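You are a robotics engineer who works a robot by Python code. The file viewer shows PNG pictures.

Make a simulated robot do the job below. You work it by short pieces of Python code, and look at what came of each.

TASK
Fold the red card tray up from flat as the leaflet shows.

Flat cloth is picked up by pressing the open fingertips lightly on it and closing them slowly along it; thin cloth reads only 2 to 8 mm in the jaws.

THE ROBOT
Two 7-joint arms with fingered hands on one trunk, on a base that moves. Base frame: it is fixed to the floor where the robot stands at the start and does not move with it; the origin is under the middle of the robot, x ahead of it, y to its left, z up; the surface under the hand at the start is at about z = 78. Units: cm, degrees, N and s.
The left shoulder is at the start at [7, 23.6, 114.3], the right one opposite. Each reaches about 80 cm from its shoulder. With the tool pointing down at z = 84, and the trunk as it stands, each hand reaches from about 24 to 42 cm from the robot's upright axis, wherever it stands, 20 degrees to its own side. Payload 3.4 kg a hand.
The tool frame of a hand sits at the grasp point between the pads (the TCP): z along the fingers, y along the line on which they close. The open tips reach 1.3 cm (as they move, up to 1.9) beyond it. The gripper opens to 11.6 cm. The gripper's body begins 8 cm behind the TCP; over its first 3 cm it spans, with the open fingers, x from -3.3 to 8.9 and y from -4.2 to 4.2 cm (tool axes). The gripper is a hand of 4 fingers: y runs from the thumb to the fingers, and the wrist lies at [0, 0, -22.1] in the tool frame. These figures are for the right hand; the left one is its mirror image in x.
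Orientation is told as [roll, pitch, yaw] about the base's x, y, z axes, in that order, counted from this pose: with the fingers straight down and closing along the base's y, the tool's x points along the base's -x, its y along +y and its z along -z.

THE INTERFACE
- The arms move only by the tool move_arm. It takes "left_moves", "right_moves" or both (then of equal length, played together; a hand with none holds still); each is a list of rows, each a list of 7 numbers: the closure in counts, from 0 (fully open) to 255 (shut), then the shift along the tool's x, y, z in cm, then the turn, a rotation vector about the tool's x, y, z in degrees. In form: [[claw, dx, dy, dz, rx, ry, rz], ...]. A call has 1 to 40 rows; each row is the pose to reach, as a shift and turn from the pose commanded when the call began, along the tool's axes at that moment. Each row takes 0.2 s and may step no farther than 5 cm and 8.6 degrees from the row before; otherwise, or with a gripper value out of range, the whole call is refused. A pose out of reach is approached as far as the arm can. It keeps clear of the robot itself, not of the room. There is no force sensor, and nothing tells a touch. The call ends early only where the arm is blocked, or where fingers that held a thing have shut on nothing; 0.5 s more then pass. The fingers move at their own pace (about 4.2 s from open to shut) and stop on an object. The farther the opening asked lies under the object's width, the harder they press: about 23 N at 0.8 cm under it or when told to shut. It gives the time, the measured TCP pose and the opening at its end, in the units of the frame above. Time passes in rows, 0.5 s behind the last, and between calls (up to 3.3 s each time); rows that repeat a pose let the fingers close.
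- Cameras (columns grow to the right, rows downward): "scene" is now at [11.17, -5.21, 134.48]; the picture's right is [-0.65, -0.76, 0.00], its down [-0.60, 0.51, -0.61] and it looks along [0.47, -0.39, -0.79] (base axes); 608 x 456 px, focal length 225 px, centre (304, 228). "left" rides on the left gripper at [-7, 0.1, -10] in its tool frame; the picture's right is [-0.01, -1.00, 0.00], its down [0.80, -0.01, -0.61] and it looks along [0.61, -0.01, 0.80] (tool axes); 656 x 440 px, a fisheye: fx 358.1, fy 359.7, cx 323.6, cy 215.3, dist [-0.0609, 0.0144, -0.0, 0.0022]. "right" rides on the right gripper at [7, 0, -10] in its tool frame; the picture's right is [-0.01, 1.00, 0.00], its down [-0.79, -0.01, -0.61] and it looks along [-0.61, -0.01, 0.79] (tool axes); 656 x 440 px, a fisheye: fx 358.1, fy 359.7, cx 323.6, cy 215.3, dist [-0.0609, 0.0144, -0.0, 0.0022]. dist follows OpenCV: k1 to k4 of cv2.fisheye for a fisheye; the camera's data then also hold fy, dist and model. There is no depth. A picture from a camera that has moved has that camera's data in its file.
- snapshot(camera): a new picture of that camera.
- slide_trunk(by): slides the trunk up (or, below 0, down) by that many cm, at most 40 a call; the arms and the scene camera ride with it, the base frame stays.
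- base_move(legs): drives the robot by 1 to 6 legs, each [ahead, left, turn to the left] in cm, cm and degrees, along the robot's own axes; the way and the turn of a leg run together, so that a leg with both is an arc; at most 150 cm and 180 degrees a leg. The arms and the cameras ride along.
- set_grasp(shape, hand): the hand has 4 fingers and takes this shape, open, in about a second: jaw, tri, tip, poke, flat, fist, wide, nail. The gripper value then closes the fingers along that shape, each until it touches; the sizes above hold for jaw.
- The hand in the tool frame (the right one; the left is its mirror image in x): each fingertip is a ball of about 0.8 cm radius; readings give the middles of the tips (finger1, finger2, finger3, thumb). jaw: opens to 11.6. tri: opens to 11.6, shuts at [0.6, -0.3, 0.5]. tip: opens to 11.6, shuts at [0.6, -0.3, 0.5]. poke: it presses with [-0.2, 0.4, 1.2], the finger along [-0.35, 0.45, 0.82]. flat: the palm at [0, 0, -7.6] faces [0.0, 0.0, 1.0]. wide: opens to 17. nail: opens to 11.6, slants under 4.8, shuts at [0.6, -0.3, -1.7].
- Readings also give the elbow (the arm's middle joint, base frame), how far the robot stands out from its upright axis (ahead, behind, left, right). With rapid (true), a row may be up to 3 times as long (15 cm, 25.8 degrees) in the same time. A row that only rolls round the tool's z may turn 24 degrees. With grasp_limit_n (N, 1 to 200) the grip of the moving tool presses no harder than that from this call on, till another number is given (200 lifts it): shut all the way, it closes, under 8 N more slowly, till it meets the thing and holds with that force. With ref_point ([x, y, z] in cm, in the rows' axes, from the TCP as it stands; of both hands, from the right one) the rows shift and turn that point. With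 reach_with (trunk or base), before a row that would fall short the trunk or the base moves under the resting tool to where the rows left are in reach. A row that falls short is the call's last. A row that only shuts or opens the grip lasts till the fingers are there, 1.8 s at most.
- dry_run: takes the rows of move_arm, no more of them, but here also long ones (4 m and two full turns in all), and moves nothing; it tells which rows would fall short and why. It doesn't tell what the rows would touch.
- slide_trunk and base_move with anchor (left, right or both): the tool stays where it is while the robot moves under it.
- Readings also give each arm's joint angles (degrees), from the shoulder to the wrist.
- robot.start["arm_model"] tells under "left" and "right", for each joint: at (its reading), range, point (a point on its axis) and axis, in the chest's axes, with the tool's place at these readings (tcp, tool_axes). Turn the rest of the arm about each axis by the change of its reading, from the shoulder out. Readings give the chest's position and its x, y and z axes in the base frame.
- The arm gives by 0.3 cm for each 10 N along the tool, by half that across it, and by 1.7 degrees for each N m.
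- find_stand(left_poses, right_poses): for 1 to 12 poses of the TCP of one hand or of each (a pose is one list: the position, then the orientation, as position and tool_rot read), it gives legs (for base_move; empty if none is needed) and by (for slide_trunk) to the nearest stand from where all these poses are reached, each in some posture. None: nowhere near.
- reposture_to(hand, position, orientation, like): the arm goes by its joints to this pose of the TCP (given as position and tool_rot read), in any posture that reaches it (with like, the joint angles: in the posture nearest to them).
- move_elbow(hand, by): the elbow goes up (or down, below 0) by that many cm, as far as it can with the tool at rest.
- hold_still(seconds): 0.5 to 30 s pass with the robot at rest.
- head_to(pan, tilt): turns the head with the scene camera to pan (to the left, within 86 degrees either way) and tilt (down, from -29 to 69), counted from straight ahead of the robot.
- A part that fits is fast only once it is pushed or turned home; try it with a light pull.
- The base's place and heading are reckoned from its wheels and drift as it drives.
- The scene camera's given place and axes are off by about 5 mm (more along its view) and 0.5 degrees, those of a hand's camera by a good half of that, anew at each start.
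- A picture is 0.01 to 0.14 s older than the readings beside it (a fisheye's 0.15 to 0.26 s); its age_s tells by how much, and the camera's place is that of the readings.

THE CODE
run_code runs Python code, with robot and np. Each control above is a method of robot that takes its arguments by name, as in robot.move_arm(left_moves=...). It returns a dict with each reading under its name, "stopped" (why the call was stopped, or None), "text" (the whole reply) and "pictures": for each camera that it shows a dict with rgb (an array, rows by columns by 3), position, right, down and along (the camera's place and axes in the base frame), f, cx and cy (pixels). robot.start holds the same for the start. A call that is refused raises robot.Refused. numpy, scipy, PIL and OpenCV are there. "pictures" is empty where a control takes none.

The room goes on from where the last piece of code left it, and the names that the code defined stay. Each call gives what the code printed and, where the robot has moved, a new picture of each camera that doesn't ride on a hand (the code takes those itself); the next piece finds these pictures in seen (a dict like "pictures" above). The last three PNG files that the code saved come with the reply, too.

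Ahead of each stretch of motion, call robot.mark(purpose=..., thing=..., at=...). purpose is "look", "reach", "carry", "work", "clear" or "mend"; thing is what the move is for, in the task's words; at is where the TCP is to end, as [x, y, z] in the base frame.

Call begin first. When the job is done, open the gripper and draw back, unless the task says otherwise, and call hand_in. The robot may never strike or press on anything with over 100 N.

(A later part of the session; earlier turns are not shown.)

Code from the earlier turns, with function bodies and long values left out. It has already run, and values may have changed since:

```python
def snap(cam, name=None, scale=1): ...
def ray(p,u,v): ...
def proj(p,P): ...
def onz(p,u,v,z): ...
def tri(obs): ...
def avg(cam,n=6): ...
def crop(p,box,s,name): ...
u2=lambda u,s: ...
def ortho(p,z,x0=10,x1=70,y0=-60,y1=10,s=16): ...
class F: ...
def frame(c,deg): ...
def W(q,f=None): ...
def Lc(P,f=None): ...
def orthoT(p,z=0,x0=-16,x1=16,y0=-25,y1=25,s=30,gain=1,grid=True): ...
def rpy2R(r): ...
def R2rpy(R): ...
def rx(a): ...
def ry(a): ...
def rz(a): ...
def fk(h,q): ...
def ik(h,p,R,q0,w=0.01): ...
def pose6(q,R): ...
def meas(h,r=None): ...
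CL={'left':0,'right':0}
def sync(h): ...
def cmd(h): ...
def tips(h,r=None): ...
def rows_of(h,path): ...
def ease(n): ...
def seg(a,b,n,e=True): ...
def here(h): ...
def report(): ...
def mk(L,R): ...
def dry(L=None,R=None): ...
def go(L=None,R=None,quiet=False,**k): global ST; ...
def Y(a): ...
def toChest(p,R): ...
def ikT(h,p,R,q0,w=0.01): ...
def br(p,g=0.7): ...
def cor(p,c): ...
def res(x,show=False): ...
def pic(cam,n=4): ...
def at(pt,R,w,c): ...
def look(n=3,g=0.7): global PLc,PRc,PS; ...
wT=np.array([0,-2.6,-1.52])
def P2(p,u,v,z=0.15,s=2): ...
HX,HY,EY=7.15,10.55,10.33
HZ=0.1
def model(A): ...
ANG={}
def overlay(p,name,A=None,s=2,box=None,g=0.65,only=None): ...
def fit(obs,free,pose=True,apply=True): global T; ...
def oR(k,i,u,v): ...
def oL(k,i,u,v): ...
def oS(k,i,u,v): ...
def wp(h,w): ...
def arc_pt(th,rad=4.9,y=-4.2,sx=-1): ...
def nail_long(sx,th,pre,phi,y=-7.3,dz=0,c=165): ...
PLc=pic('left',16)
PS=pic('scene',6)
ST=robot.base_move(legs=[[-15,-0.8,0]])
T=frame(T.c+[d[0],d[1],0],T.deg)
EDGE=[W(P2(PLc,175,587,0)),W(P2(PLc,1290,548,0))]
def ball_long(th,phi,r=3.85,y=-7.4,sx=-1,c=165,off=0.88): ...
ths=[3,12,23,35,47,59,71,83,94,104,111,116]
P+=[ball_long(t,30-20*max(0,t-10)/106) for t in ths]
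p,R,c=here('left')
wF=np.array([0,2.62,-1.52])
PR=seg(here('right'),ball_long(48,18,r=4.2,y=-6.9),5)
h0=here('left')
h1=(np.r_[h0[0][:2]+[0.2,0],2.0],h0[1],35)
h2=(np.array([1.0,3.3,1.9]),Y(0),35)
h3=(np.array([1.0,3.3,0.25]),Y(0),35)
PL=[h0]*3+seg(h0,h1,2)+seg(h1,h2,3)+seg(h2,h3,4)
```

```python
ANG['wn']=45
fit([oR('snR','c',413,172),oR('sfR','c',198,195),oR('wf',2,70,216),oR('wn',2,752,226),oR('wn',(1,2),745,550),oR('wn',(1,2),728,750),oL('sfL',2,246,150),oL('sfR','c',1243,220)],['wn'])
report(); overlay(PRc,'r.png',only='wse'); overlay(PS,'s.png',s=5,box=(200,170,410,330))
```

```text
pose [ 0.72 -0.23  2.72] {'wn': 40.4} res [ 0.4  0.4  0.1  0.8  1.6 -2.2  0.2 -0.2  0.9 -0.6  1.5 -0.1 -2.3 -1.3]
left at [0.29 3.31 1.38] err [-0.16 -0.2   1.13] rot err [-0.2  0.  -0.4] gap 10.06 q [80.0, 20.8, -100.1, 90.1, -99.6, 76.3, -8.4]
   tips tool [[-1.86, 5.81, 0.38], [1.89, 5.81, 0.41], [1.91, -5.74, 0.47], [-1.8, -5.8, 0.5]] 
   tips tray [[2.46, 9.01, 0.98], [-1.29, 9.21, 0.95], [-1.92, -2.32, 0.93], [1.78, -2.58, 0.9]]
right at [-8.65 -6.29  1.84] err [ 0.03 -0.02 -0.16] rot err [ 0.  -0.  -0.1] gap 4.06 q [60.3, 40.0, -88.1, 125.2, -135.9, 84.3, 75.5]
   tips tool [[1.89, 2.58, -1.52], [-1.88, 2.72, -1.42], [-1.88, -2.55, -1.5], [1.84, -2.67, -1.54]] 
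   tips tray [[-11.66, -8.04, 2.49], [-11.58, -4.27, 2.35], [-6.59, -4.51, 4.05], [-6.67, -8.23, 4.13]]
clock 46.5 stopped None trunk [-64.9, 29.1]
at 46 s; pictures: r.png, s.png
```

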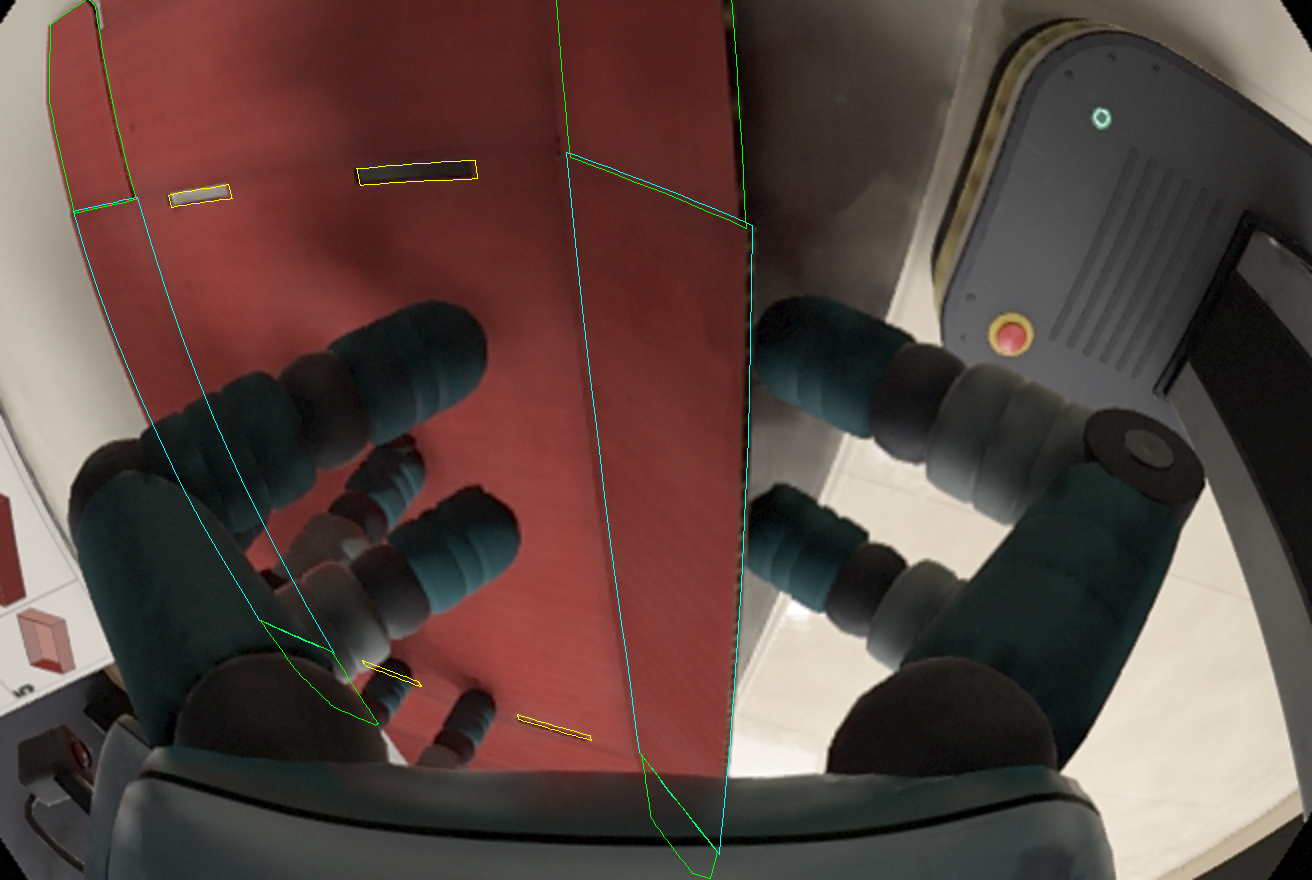

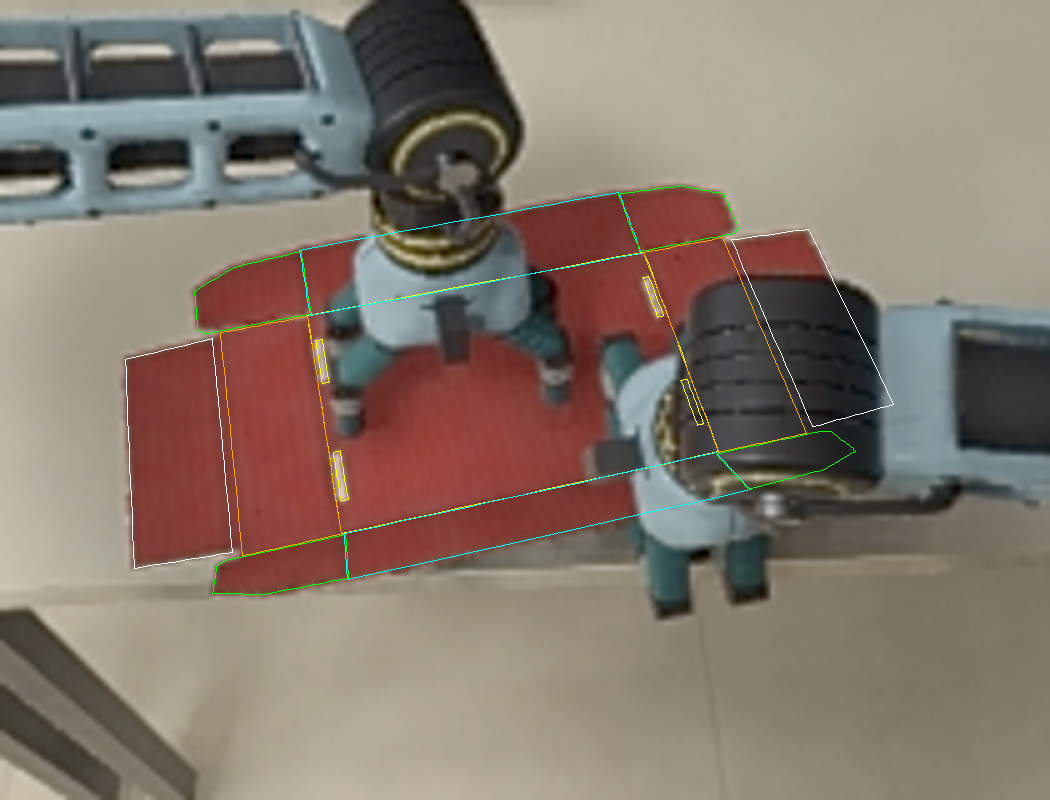

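```python
robot.mark(purpose='work',thing='near long wall of the red card tray',at=[float(v) for v in W(ball_long(138,6)[0])])
K_=[(43,4.55,17,-6.5),(51,4.45,15,-6.9),(62,4.45,12,-7.2),(74,4.5,9,-7.3),(86,4.6,7,-7.3),(98,4.5,6,-7.3),(109,4.3,6,-7.3),(119,4.15,6,-7.3),(128,4.0,6,-7.3),(135,3.9,6,-7.3),(139,3.85,6,-7.3)]
go(None,[ball_long(t,f,r=r,y=y) for t,r,f,y in K_]); look(2)
ANG['wn']=138; overlay(PRc,'r.png',only='ws'); overlay(PLc,'l.png',only='ws')
```

```text
left at [0.3  3.32 1.38] err [-0.15 -0.19  1.13] rot err [-0.1 -0.2 -0.3] gap 10.06 q [80.0, 20.8, -100.2, 90.2, -99.9, 76.3, -8.2]
   tips tool [[-1.88, 5.77, 0.5], [1.89, 5.81, 0.41], [1.93, -5.86, 0.53], [-1.8, -5.8, 0.5]] 
   tips tray [[2.48, 8.99, 0.88], [-1.29, 9.22, 0.95], [-1.93, -2.43, 0.85], [1.8, -2.56, 0.9]]
right at [-2.16 -7.37  2.09] err [-0.1  -0.07  0.04] rot err [ 0.3  0.2 -0.3] gap 4.04 q [65.2, 30.9, -82.7, 100.9, -116.5, 84.8, 56.1]
   tips tool [[1.87, 2.66, -1.62], [-1.89, 2.63, -1.61], [-1.88, -2.55, -1.5], [1.84, -2.67, -1.54]] 
   tips tray [[-4.98, -9.24, 3.42], [-4.93, -5.48, 3.44], [0.23, -5.51, 3.85], [0.33, -9.24, 3.88]]
clock 49.1 stopped None trunk [-64.9, 29.1]
at 49 s; pictures: scene, s.png, r.png, l.png
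```

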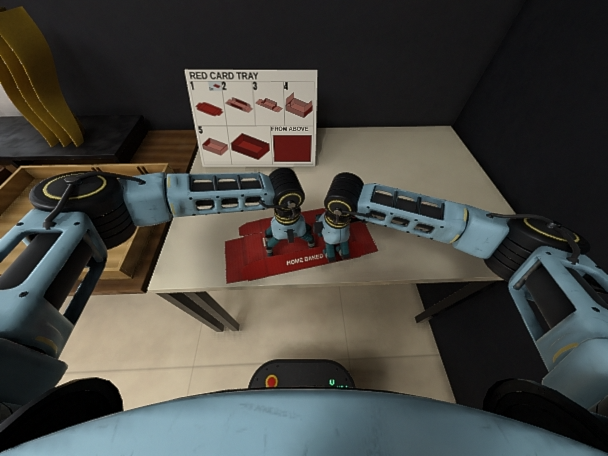

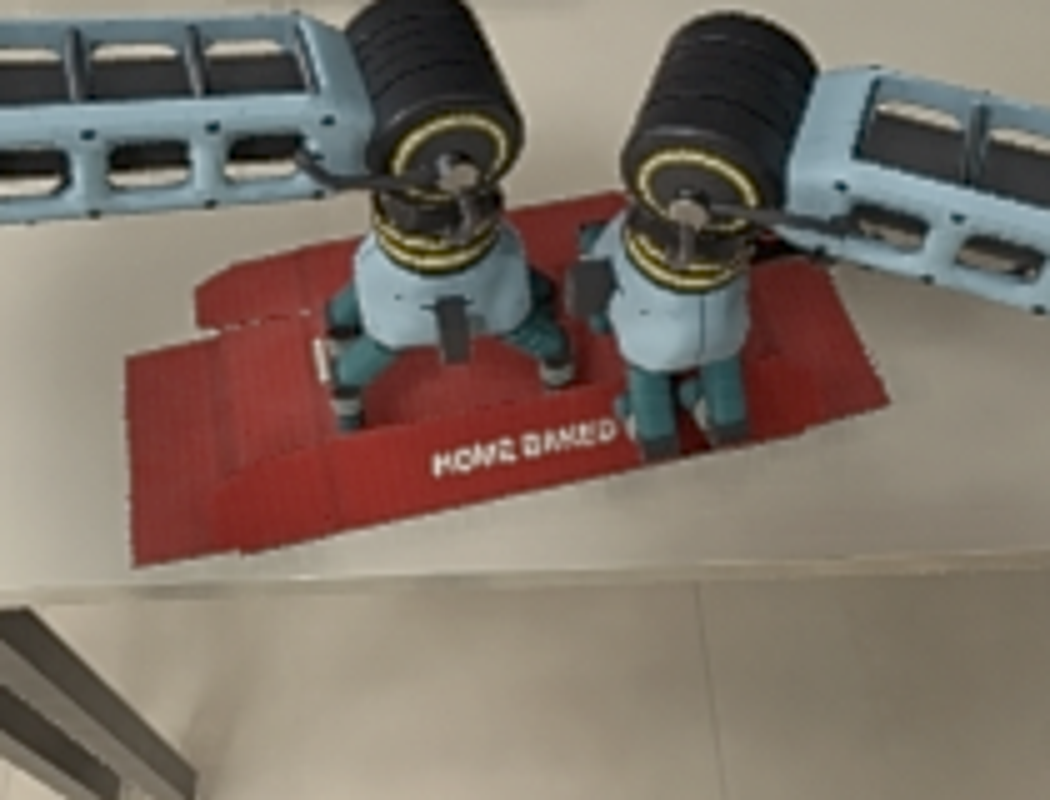

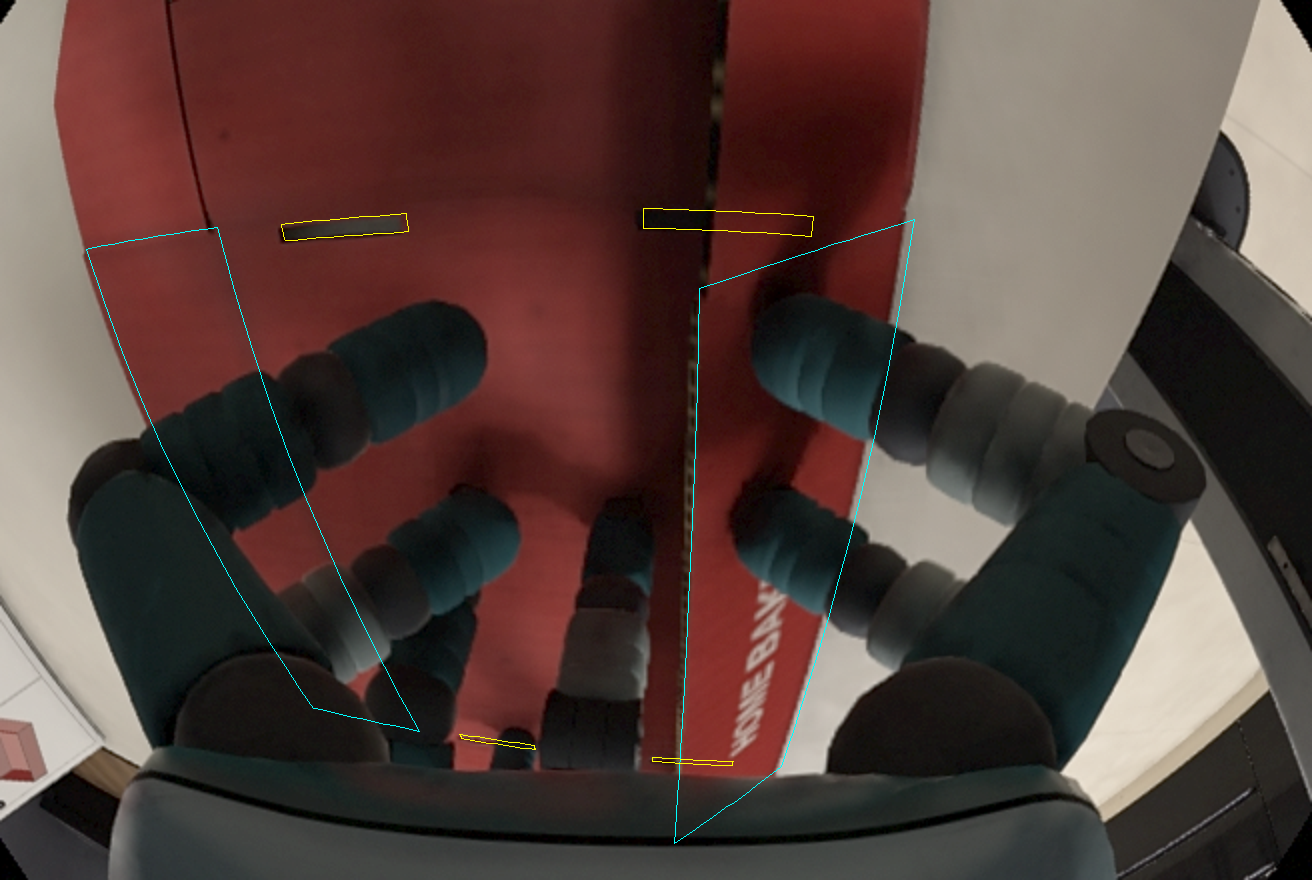

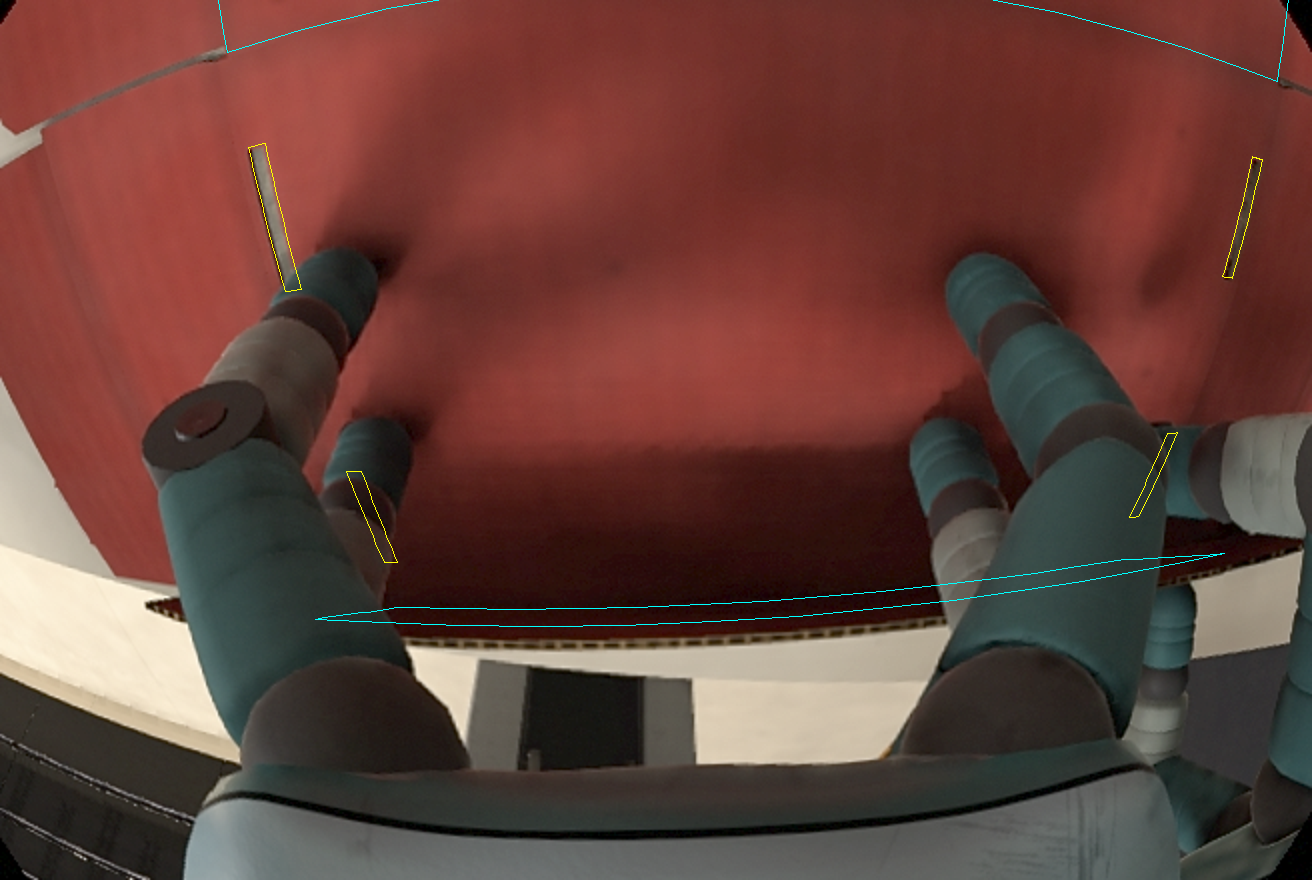

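```python
fit([oR('wn',(1,2),693,400),oR('wn',(1,2),682,650),oL('wn',(1,2),520,645),oL('wn',(1,2),850,631)],['wn'],pose=False)
robot.mark(purpose='reach',thing='near long wall of the red card tray',at=[float(v) for v in W([-7.5,-7,1.9])])
P=[ball_long(t,f,r=r,y=-7.3) for t,r,f in [(133,3.9,6),(120,4.05,5),(104,4.2,4),(88,4.25,3),(74,4.25,1.5)]]+[(np.array([-7.5,-7.0,1.9]),Y(90),165)]
go(None,P); look(2)
ANG['wn']=88; overlay(PRc,'r.png',only='ws'); overlay(PLc,'l.png',only='ws')
```

```text
pose [0. 0. 0.] {'wn': 134.5} res [-9.2 -7.3  1.3  1.6]
left at [0.3  3.28 1.38] err [-0.15 -0.23  1.13] rot err [ 0.   0.1 -0.3] gap 9.99 q [80.0, 20.7, -100.1, 90.0, -99.6, 76.4, -8.4]
   tips tool [[-1.94, 5.91, 0.49], [1.94, 5.77, 0.52], [1.93, -5.86, 0.53], [-1.84, -5.8, 0.41]] 
   tips tray [[2.54, 9.09, 0.89], [-1.34, 9.15, 0.86], [-1.94, -2.47, 0.85], [1.83, -2.6, 0.97]]
right at [-7.39 -7.05  1.83] err [ 0.11 -0.05 -0.07] rot err [ 0.1  0.2 -0.2] gap 4.13 q [64.6, 34.1, -84.2, 108.6, -112.4, 88.4, 60.5]
   tips tool [[1.83, 2.75, -1.46], [-1.84, 2.74, -1.51], [-1.88, -2.55, -1.5], [1.84, -2.67, -1.54]] 
   tips tray [[-10.14, -8.88, 3.3], [-10.12, -5.21, 3.35], [-4.83, -5.18, 3.32], [-4.72, -8.9, 3.36]]
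clock 50.9 stopped None trunk [-64.9, 29.1]
at 51 s; pictures: scene, s.png, r.png, l.png
```

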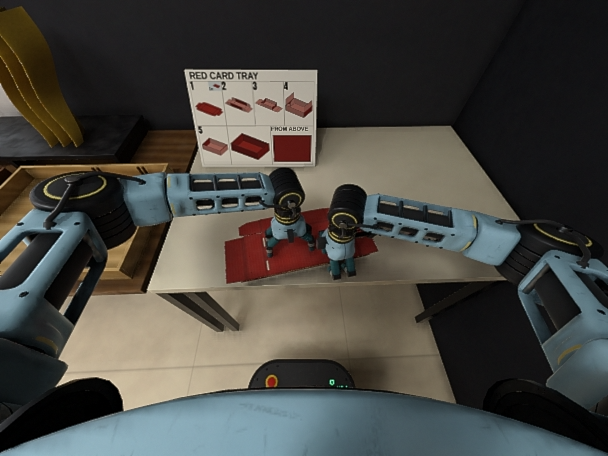

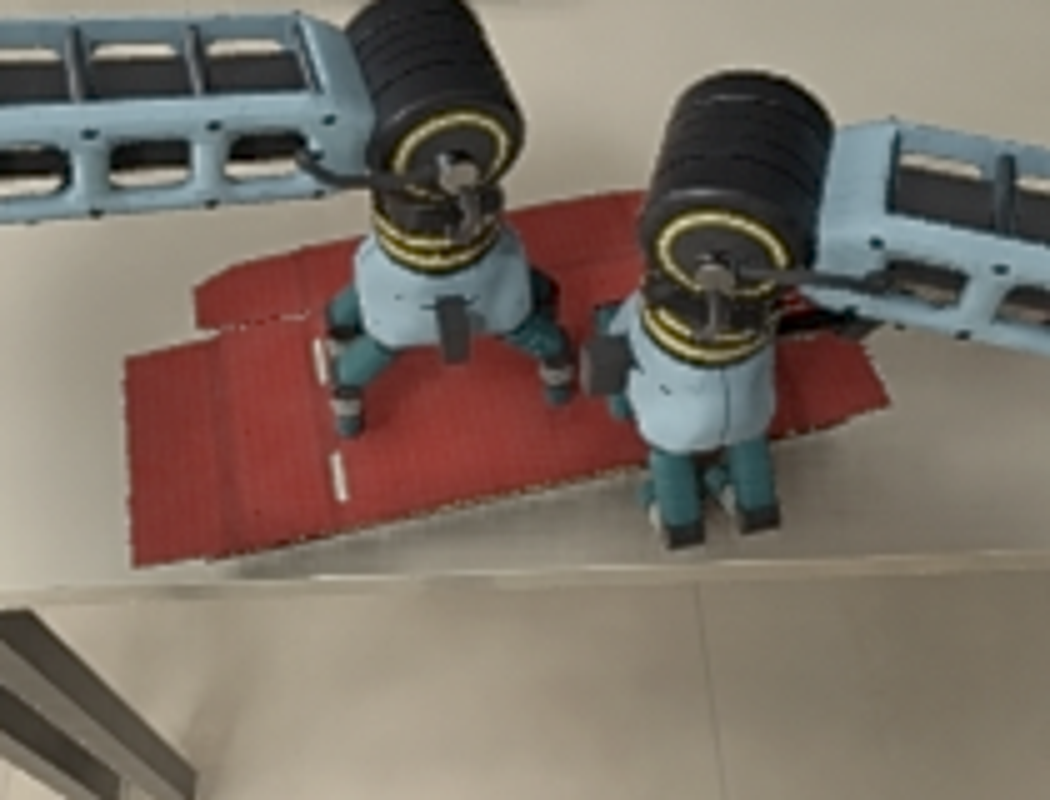

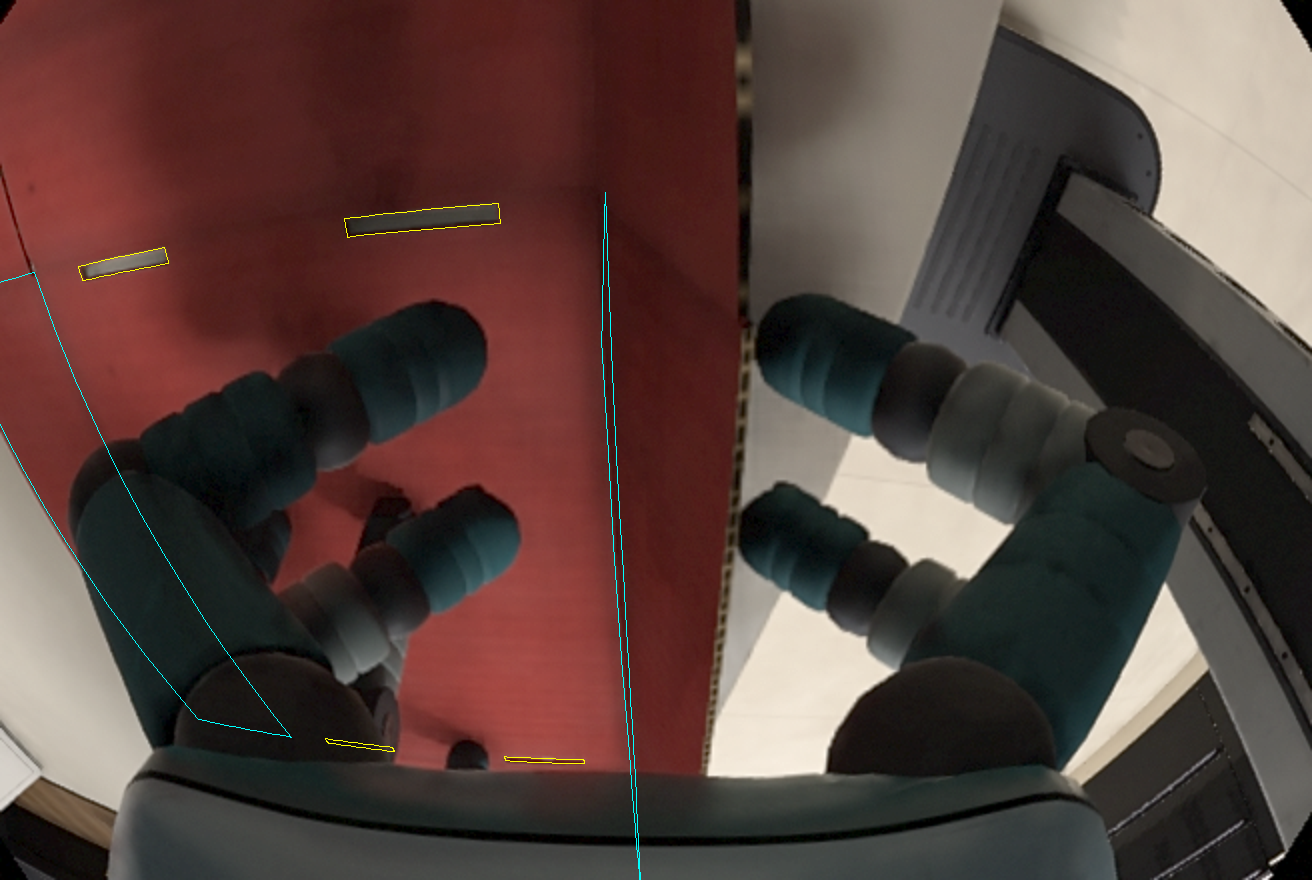

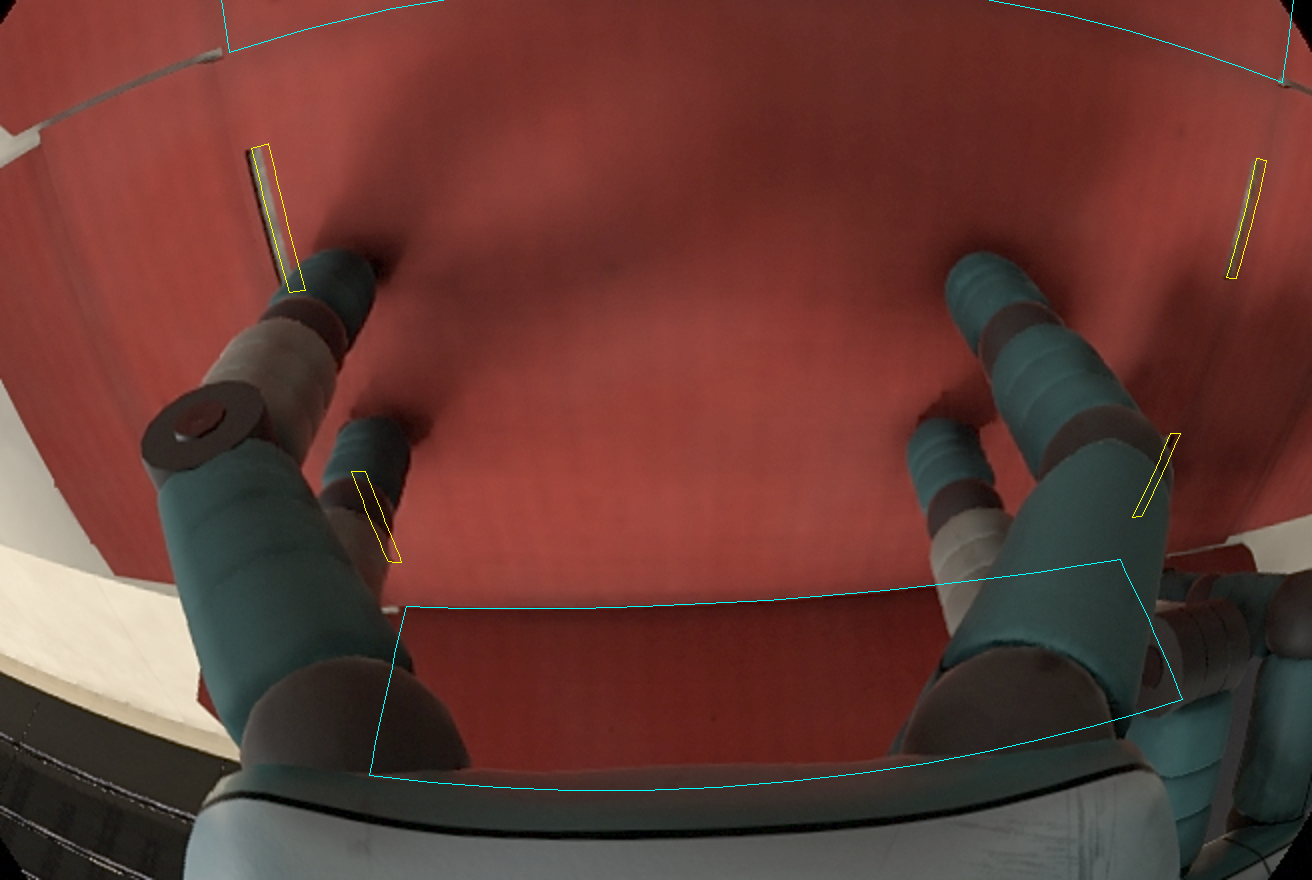

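```python
ANG['wn']=68
fit([oR('wn',2,748,322),oR('wn',(1,2),735,500),oR('wn',(1,2),707,760)],['wn'],pose=False)
t=np.radians(ANG['wn']); 
for q in tips('right')[:2]: print('offset from wall',-(q[0]+HX)*np.sin(t)-(q[2]-HZ)*np.cos(t))
```

```text
pose [0. 0. 0.] {'wn': 68.9} res [0.5 0.5 0.1 0.7]
offset from wall 1.6334809283748206
offset from wall 1.5935114960886163
at 51 s; pictures: none, as the robot has not moved
```

```python
robot.mark(purpose='work',thing='near long wall of the red card tray',at=[float(v) for v in W(ball_long(168,4)[0])])
h0=here('left'); h1=(np.r_[h0[0][:2],1.8],h0[1],35); h2=(np.array([1.8,3.4,1.8]),Y(0),35); h3=(np.array([1.8,3.4,0.3]),Y(0),35)
PL=seg(h0,h1,2)+seg(h1,h2,2)+seg(h2,h3,3)
K_=[(76,4.5,3),(88,4.6,4),(101,4.5,5),(114,4.3,5),(127,4.1,5),(139,3.95,4),(150,3.85,4),(159,3.8,4),(165,3.8,4),(168,3.8,4)]
PR=seg(here('right'),ball_long(66,2,r=4.4,y=-7.3),6)+[ball_long(t,f,r=r,y=-7.3) for t,r,f in K_]
go(PL,PR); look(2)
ANG['wn']=165; overlay(PRc,'r.png',only='ws'); overlay(PLc,'l.png',only='ws')
```

```text
left at [1.64 3.27 1.34] err [-0.16 -0.13  1.04] rot err [ 0.1 -0.4 -0.2] gap 10.07 q [79.7, 19.8, -99.7, 86.1, -99.3, 76.3, -8.5]
   tips tool [[-1.91, 5.69, 0.5], [1.9, 5.91, 0.55], [1.81, -5.83, 0.41], [-1.91, -5.9, 0.43]] 
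   tips tray [[3.57, 8.96, 0.86], [-0.24, 9.19, 0.79], [-0.18, -2.55, 0.91], [3.54, -2.63, 0.91]]
right at [-1.5  -7.41  1.27] err [-0.6  -0.11  0.85] rot err [0.6 1.  0.2] gap 3.94 q [65.8, 28.2, -83.4, 94.6, -113.5, 84.6, 52.3]
   tips tool [[1.94, 2.56, -1.69], [-1.9, 2.7, -1.66], [-1.88, -2.55, -1.5], [1.84, -2.67, -1.54]] 
   tips tray [[-4.14, -9.38, 2.8], [-4.29, -5.54, 2.81], [0.96, -5.54, 2.92], [1.1, -9.26, 2.93]]
clock 54.8 stopped None trunk [-64.9, 29.1]
at 55 s; pictures: scene, s.png, r.png, l.png
```

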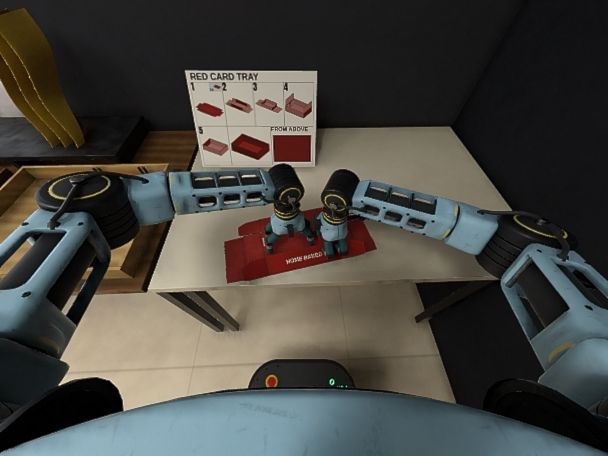

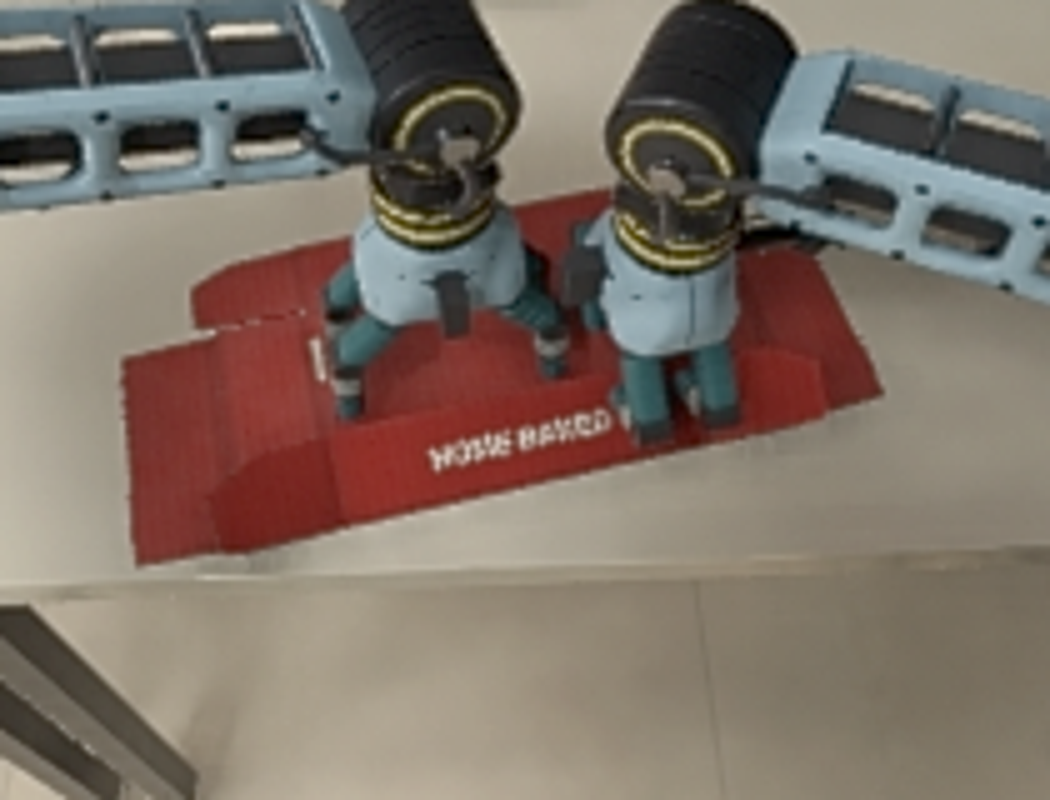

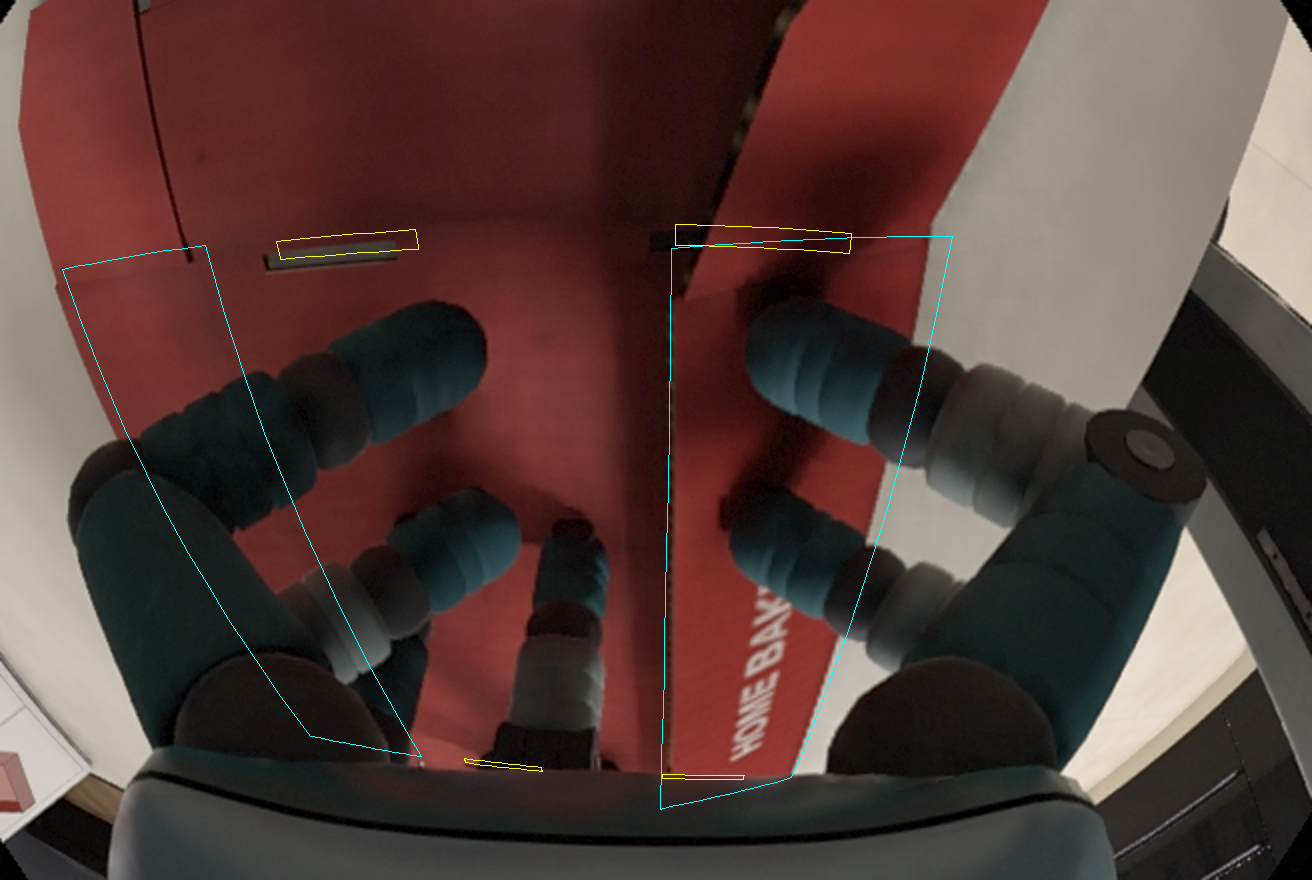

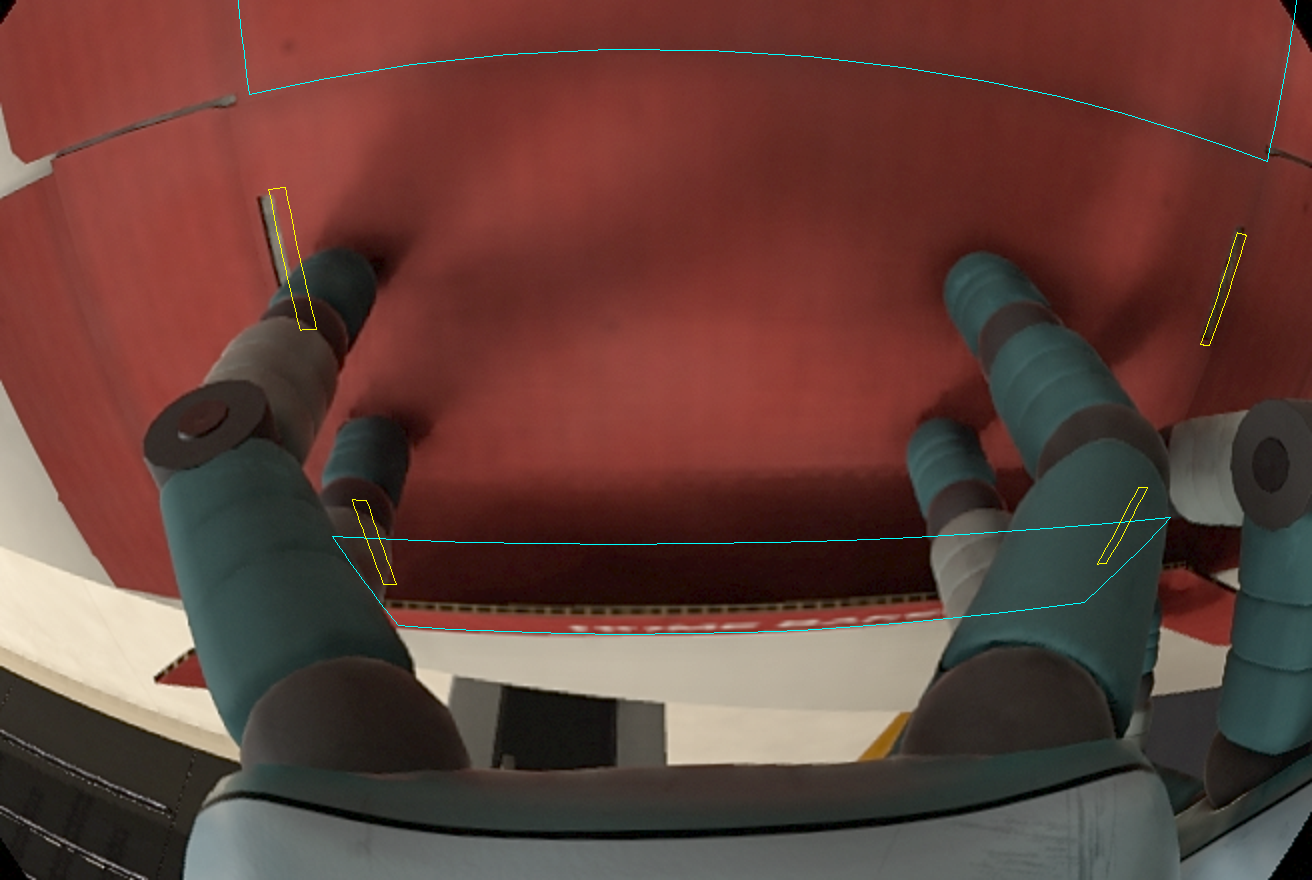

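```python
ANG['wn']=150
fit([oR('sfR','c',330,256),oR('wf',2,55,286),oR('wn',2,672,298),oL('sfL',2,258,197),oL('sfR','c',1224,285),oL('wn',(1,2),520,608),oL('wn',(1,2),850,603)],['wn'])
robot.mark(purpose='reach',thing='near long wall of the red card tray',at=[float(v) for v in W([-7.9,-7,1.7])])
P=[ball_long(t,f,r=r,y=-7.5) for t,r,f in [(150,3.7,4),(140,3.8,4),(126,3.95,4),(110,4.1,5),(94,4.15,6),(78,4.15,7)]]+[(np.array([-7.75,-7.2,1.7]),ry(-8)@Y(90),165)]
go(None,P); look(2)
ANG['wn']=78; overlay(PRc,'r.png',only='wse'); overlay(PLc,'l.png',only='wse')
```

```text
pose [0.15 0.15 1.3 ] {'wn': 148.8} res [-0.5  0.9  2.1  0.2  5.5 -2.  -0.1 -0.7 -0.5 -4.7 -0.7  1.5]
left at [1.59 3.08 1.34] err [-0.13 -0.13  1.04] rot err [ 0.   0.1 -0.2] gap 10.06 q [79.8, 20.0, -99.6, 86.7, -99.1, 76.5, -8.2]
   tips tool [[-1.91, 5.69, 0.5], [1.94, 5.77, 0.49], [1.89, -5.89, 0.44], [-1.78, -5.79, 0.54]] 
   tips tray [[3.64, 8.72, 0.84], [-0.2, 8.9, 0.85], [-0.45, -2.76, 0.9], [3.22, -2.76, 0.8]]
right at [-7.87 -7.43  1.75] err [-0.12 -0.23  0.05] rot err [ 0.3 -0.  -0.2] gap 4.12 q [62.9, 38.4, -85.5, 116.0, -121.5, 84.1, 63.1]
   tips tool [[1.87, 2.71, -1.48], [-1.85, 2.73, -1.55], [-1.88, -2.55, -1.5], [1.84, -2.67, -1.54]] 
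   tips tray [[-10.76, -9.3, 2.83], [-10.78, -5.58, 2.91], [-5.54, -5.57, 3.6], [-5.44, -9.29, 3.64]]
clock 56.8 stopped None trunk [-64.9, 29.1]
at 57 s; pictures: scene, s.png, r.png, l.png
```

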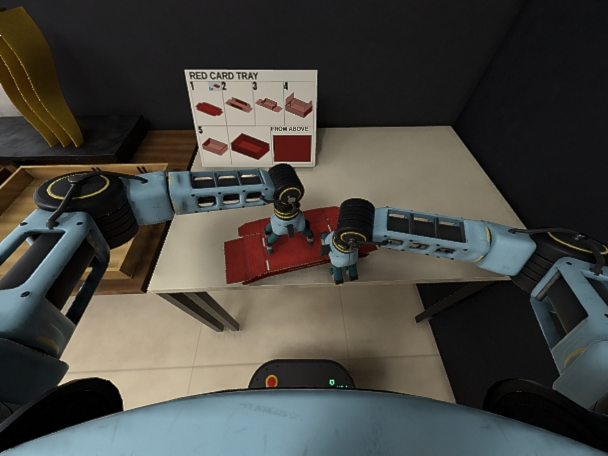

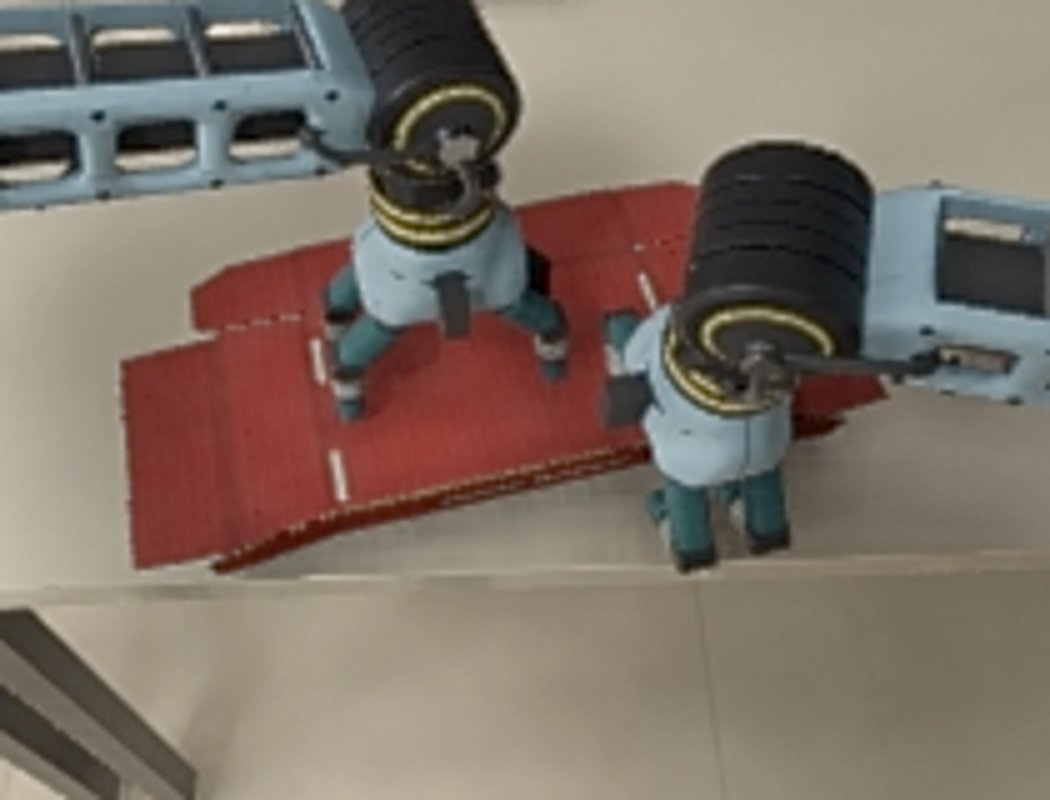

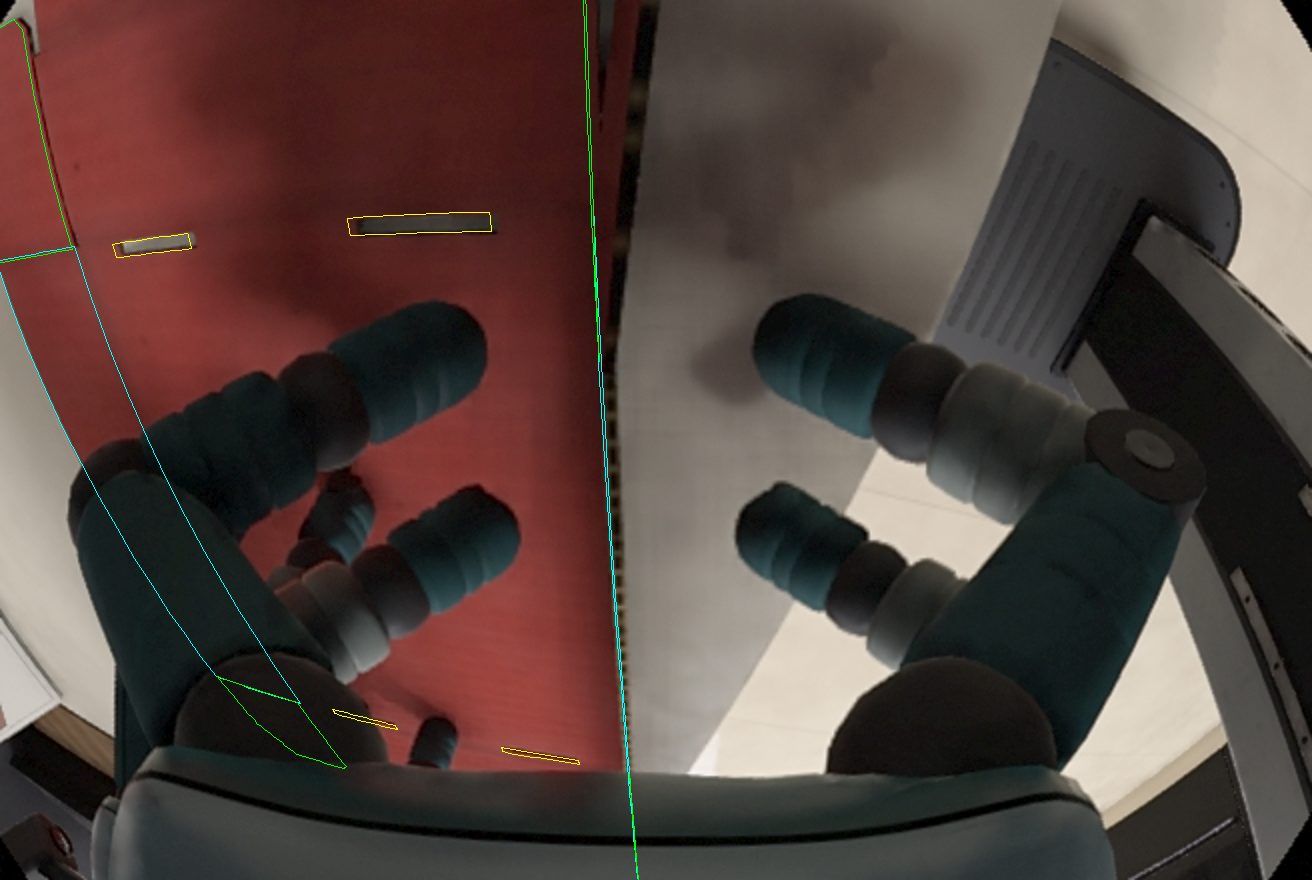

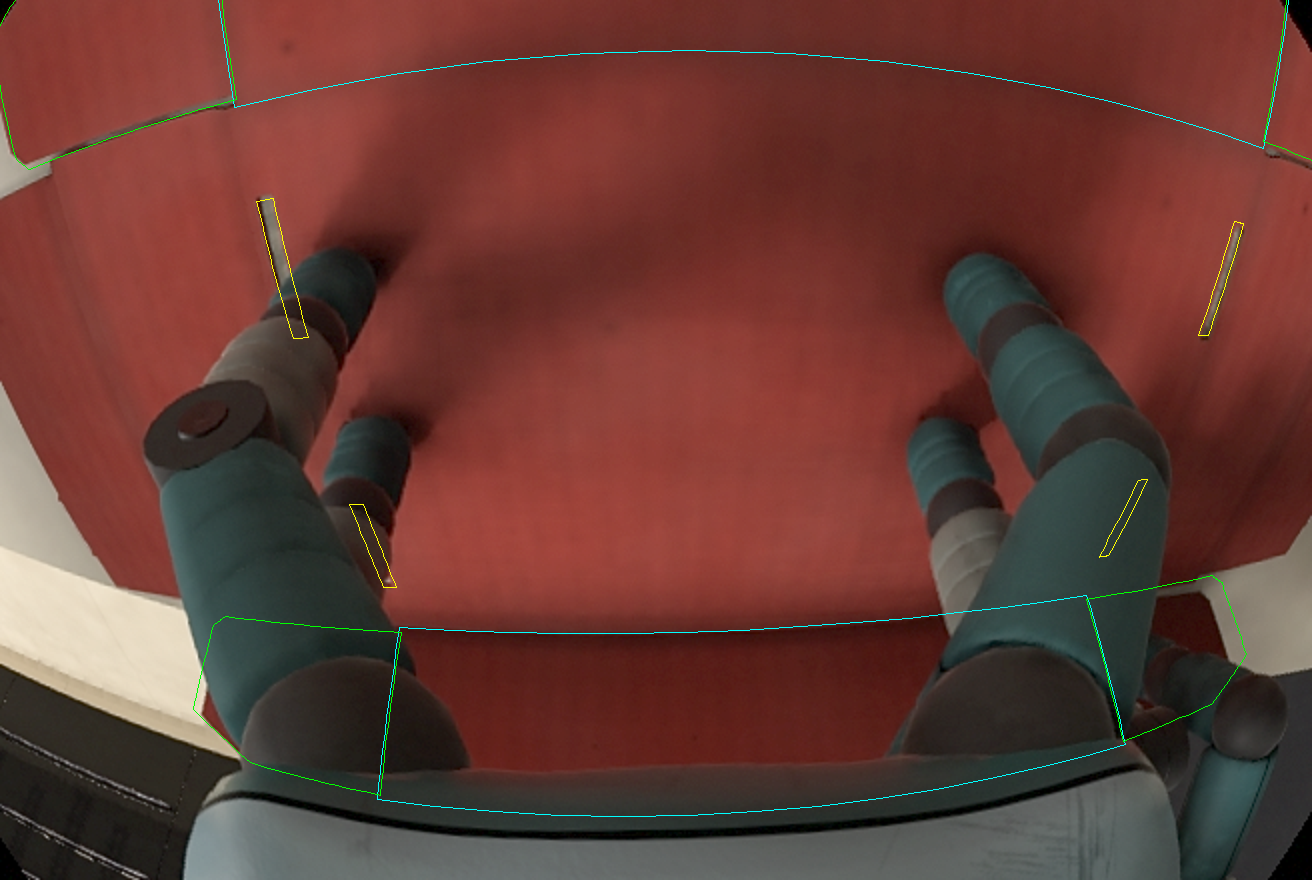

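```python
fit([oR('snR','c',425,224),oR('sfR','c',156,245),oR('wn',(1,2),613,430),oR('wn',(1,2),623,700),oL('sfL',2,256,200),oL('sfR','c',1221,283)],['wn'])
ANG.update(enL=-9,enR=-9)
def edge_dist(P):
    a,b=EDGE; u=(a-b)/np.linalg.norm(a-b); n=np.array([u[1],-u[0],0]); return (np.asarray(P)-a)@n
u=EDGE[0]-EDGE[1]; EDEG=np.degrees(np.arctan2(-u[0],u[1]))
print(T.c,T.deg,EDEG,edge_dist(T.c))
def carryT(pose,f0,f1):
    # pose given in f1 coordinates -> f0 coordinates
    return (Lc(W(pose[0],f1),f0),f0.R.T@f1.R@pose[1],pose[2])
T2=frame(W([-2.4,2.5,0]),T.deg); print(edge_dist(T2.c))
for nm,ps in dict(out=at([14.3,7.3,1.15],ry(16)@Y(90),wT,165),under=at([11.3,7.3,1.1],ry(16)@Y(90),wT,165),over=ball_long(145,5,y=7.3,sx=1)).items():
    p,R,_=carryT(ps,T,T2); q,e=ikT('left',p,R,ST['left_joint angles'],0.003); print(nm,q.round(),round(e,2))
for yaw in (0,180):
    p,R,_=carryT(([-1.8,-3.4,1.3],Y(yaw),35),T,T2); q,e=ikT('right',p,R,ST['right_joint angles'],0.003); print(yaw,q.round(),round(e,2))
```

```text
pose [-0.07  0.02 -0.53] {'wn': 78.5} res [-0.5  1.1 -1.2  0.   0.5 -1.   1.  -0.1 -0.3  1.9]
[ 39.42878362 -26.61459198  78.        ] -7.260861552271073 -19.44701432430769 11.458113836094624
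8.584471761599307
out [ 76.  17. -94.  54. -84.  86.  49.] 0.0
under [ 76.  23. -96.  66. -83.  84.  57.] 0.0
over [ 77.  34. -96.  99. -98.  79.  80.] 0.0
0 [  54.   17.  -72.   95. -124.   97.  146.] 0.0
180 [  71.   20.  -91.   95. -109.   84.  -28.] 0.0
at 57 s; pictures: none, as the robot has not moved
```

```python
robot.mark(purpose='reach',thing='long walls of the red card tray',at=[float(v) for v in W([12,7.3,0.5],T2)])
Rg=ry(-11.5)@Y(90); g=at([-7.8,-7.2,3.3],Rg,[0,0,-1.65],255)
PR=[(p,R,255) for p,R,_ in seg(here('right'),g,3)]
h0=here('left'); h1=(np.array([2.0,3.6,3.2]),Y(4),25); h2=(np.array([6.5,8.0,6.5]),Y(45),0)
PL=seg(h0,h1,3,False)+seg(h1,h2,7)
go(PL,PR,grasp_limit_n=15)
ST=robot.set_grasp(shape='nail',hand='left'); CL['left']=0
look(2)
```

```text
left at [6.53 7.73 6.82] err [ 0.03 -0.27  0.32] rot err [-0.1  0.1 -0.2] gap 11.61 q [83.8, 28.6, -94.1, 87.8, -95.1, 82.6, 28.5]
   tips tool [[-1.89, 6.63, 0.48], [1.89, 6.52, 0.51], [1.91, -6.63, 0.49], [-1.73, -6.64, 0.56]] 
   tips tray [[3.2, 13.77, 6.33], [0.59, 11.03, 6.32], [9.84, 1.68, 6.34], [12.43, 4.23, 6.25]]
right at [-7.44 -7.36  1.68] err [ 0.03 -0.16 -0.  ] rot err [ 0.3  0.3 -0.2] gap 0.0 q [62.3, 39.3, -86.2, 118.5, -125.7, 83.1, 65.7]
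   tips tool [[1.95, 0.62, -1.76], [-1.86, 0.63, -1.77], [-1.88, -0.63, -1.85], [1.87, -0.48, -1.92]] 
   tips tray [[-8.4, -9.32, 3.28], [-8.39, -5.51, 3.3], [-7.17, -5.5, 3.63], [-7.35, -9.25, 3.65]]
clock 60.1 stopped None trunk [-64.9, 29.1]
at 61 s; pictures: scene, r.png, l.png, s.png
```

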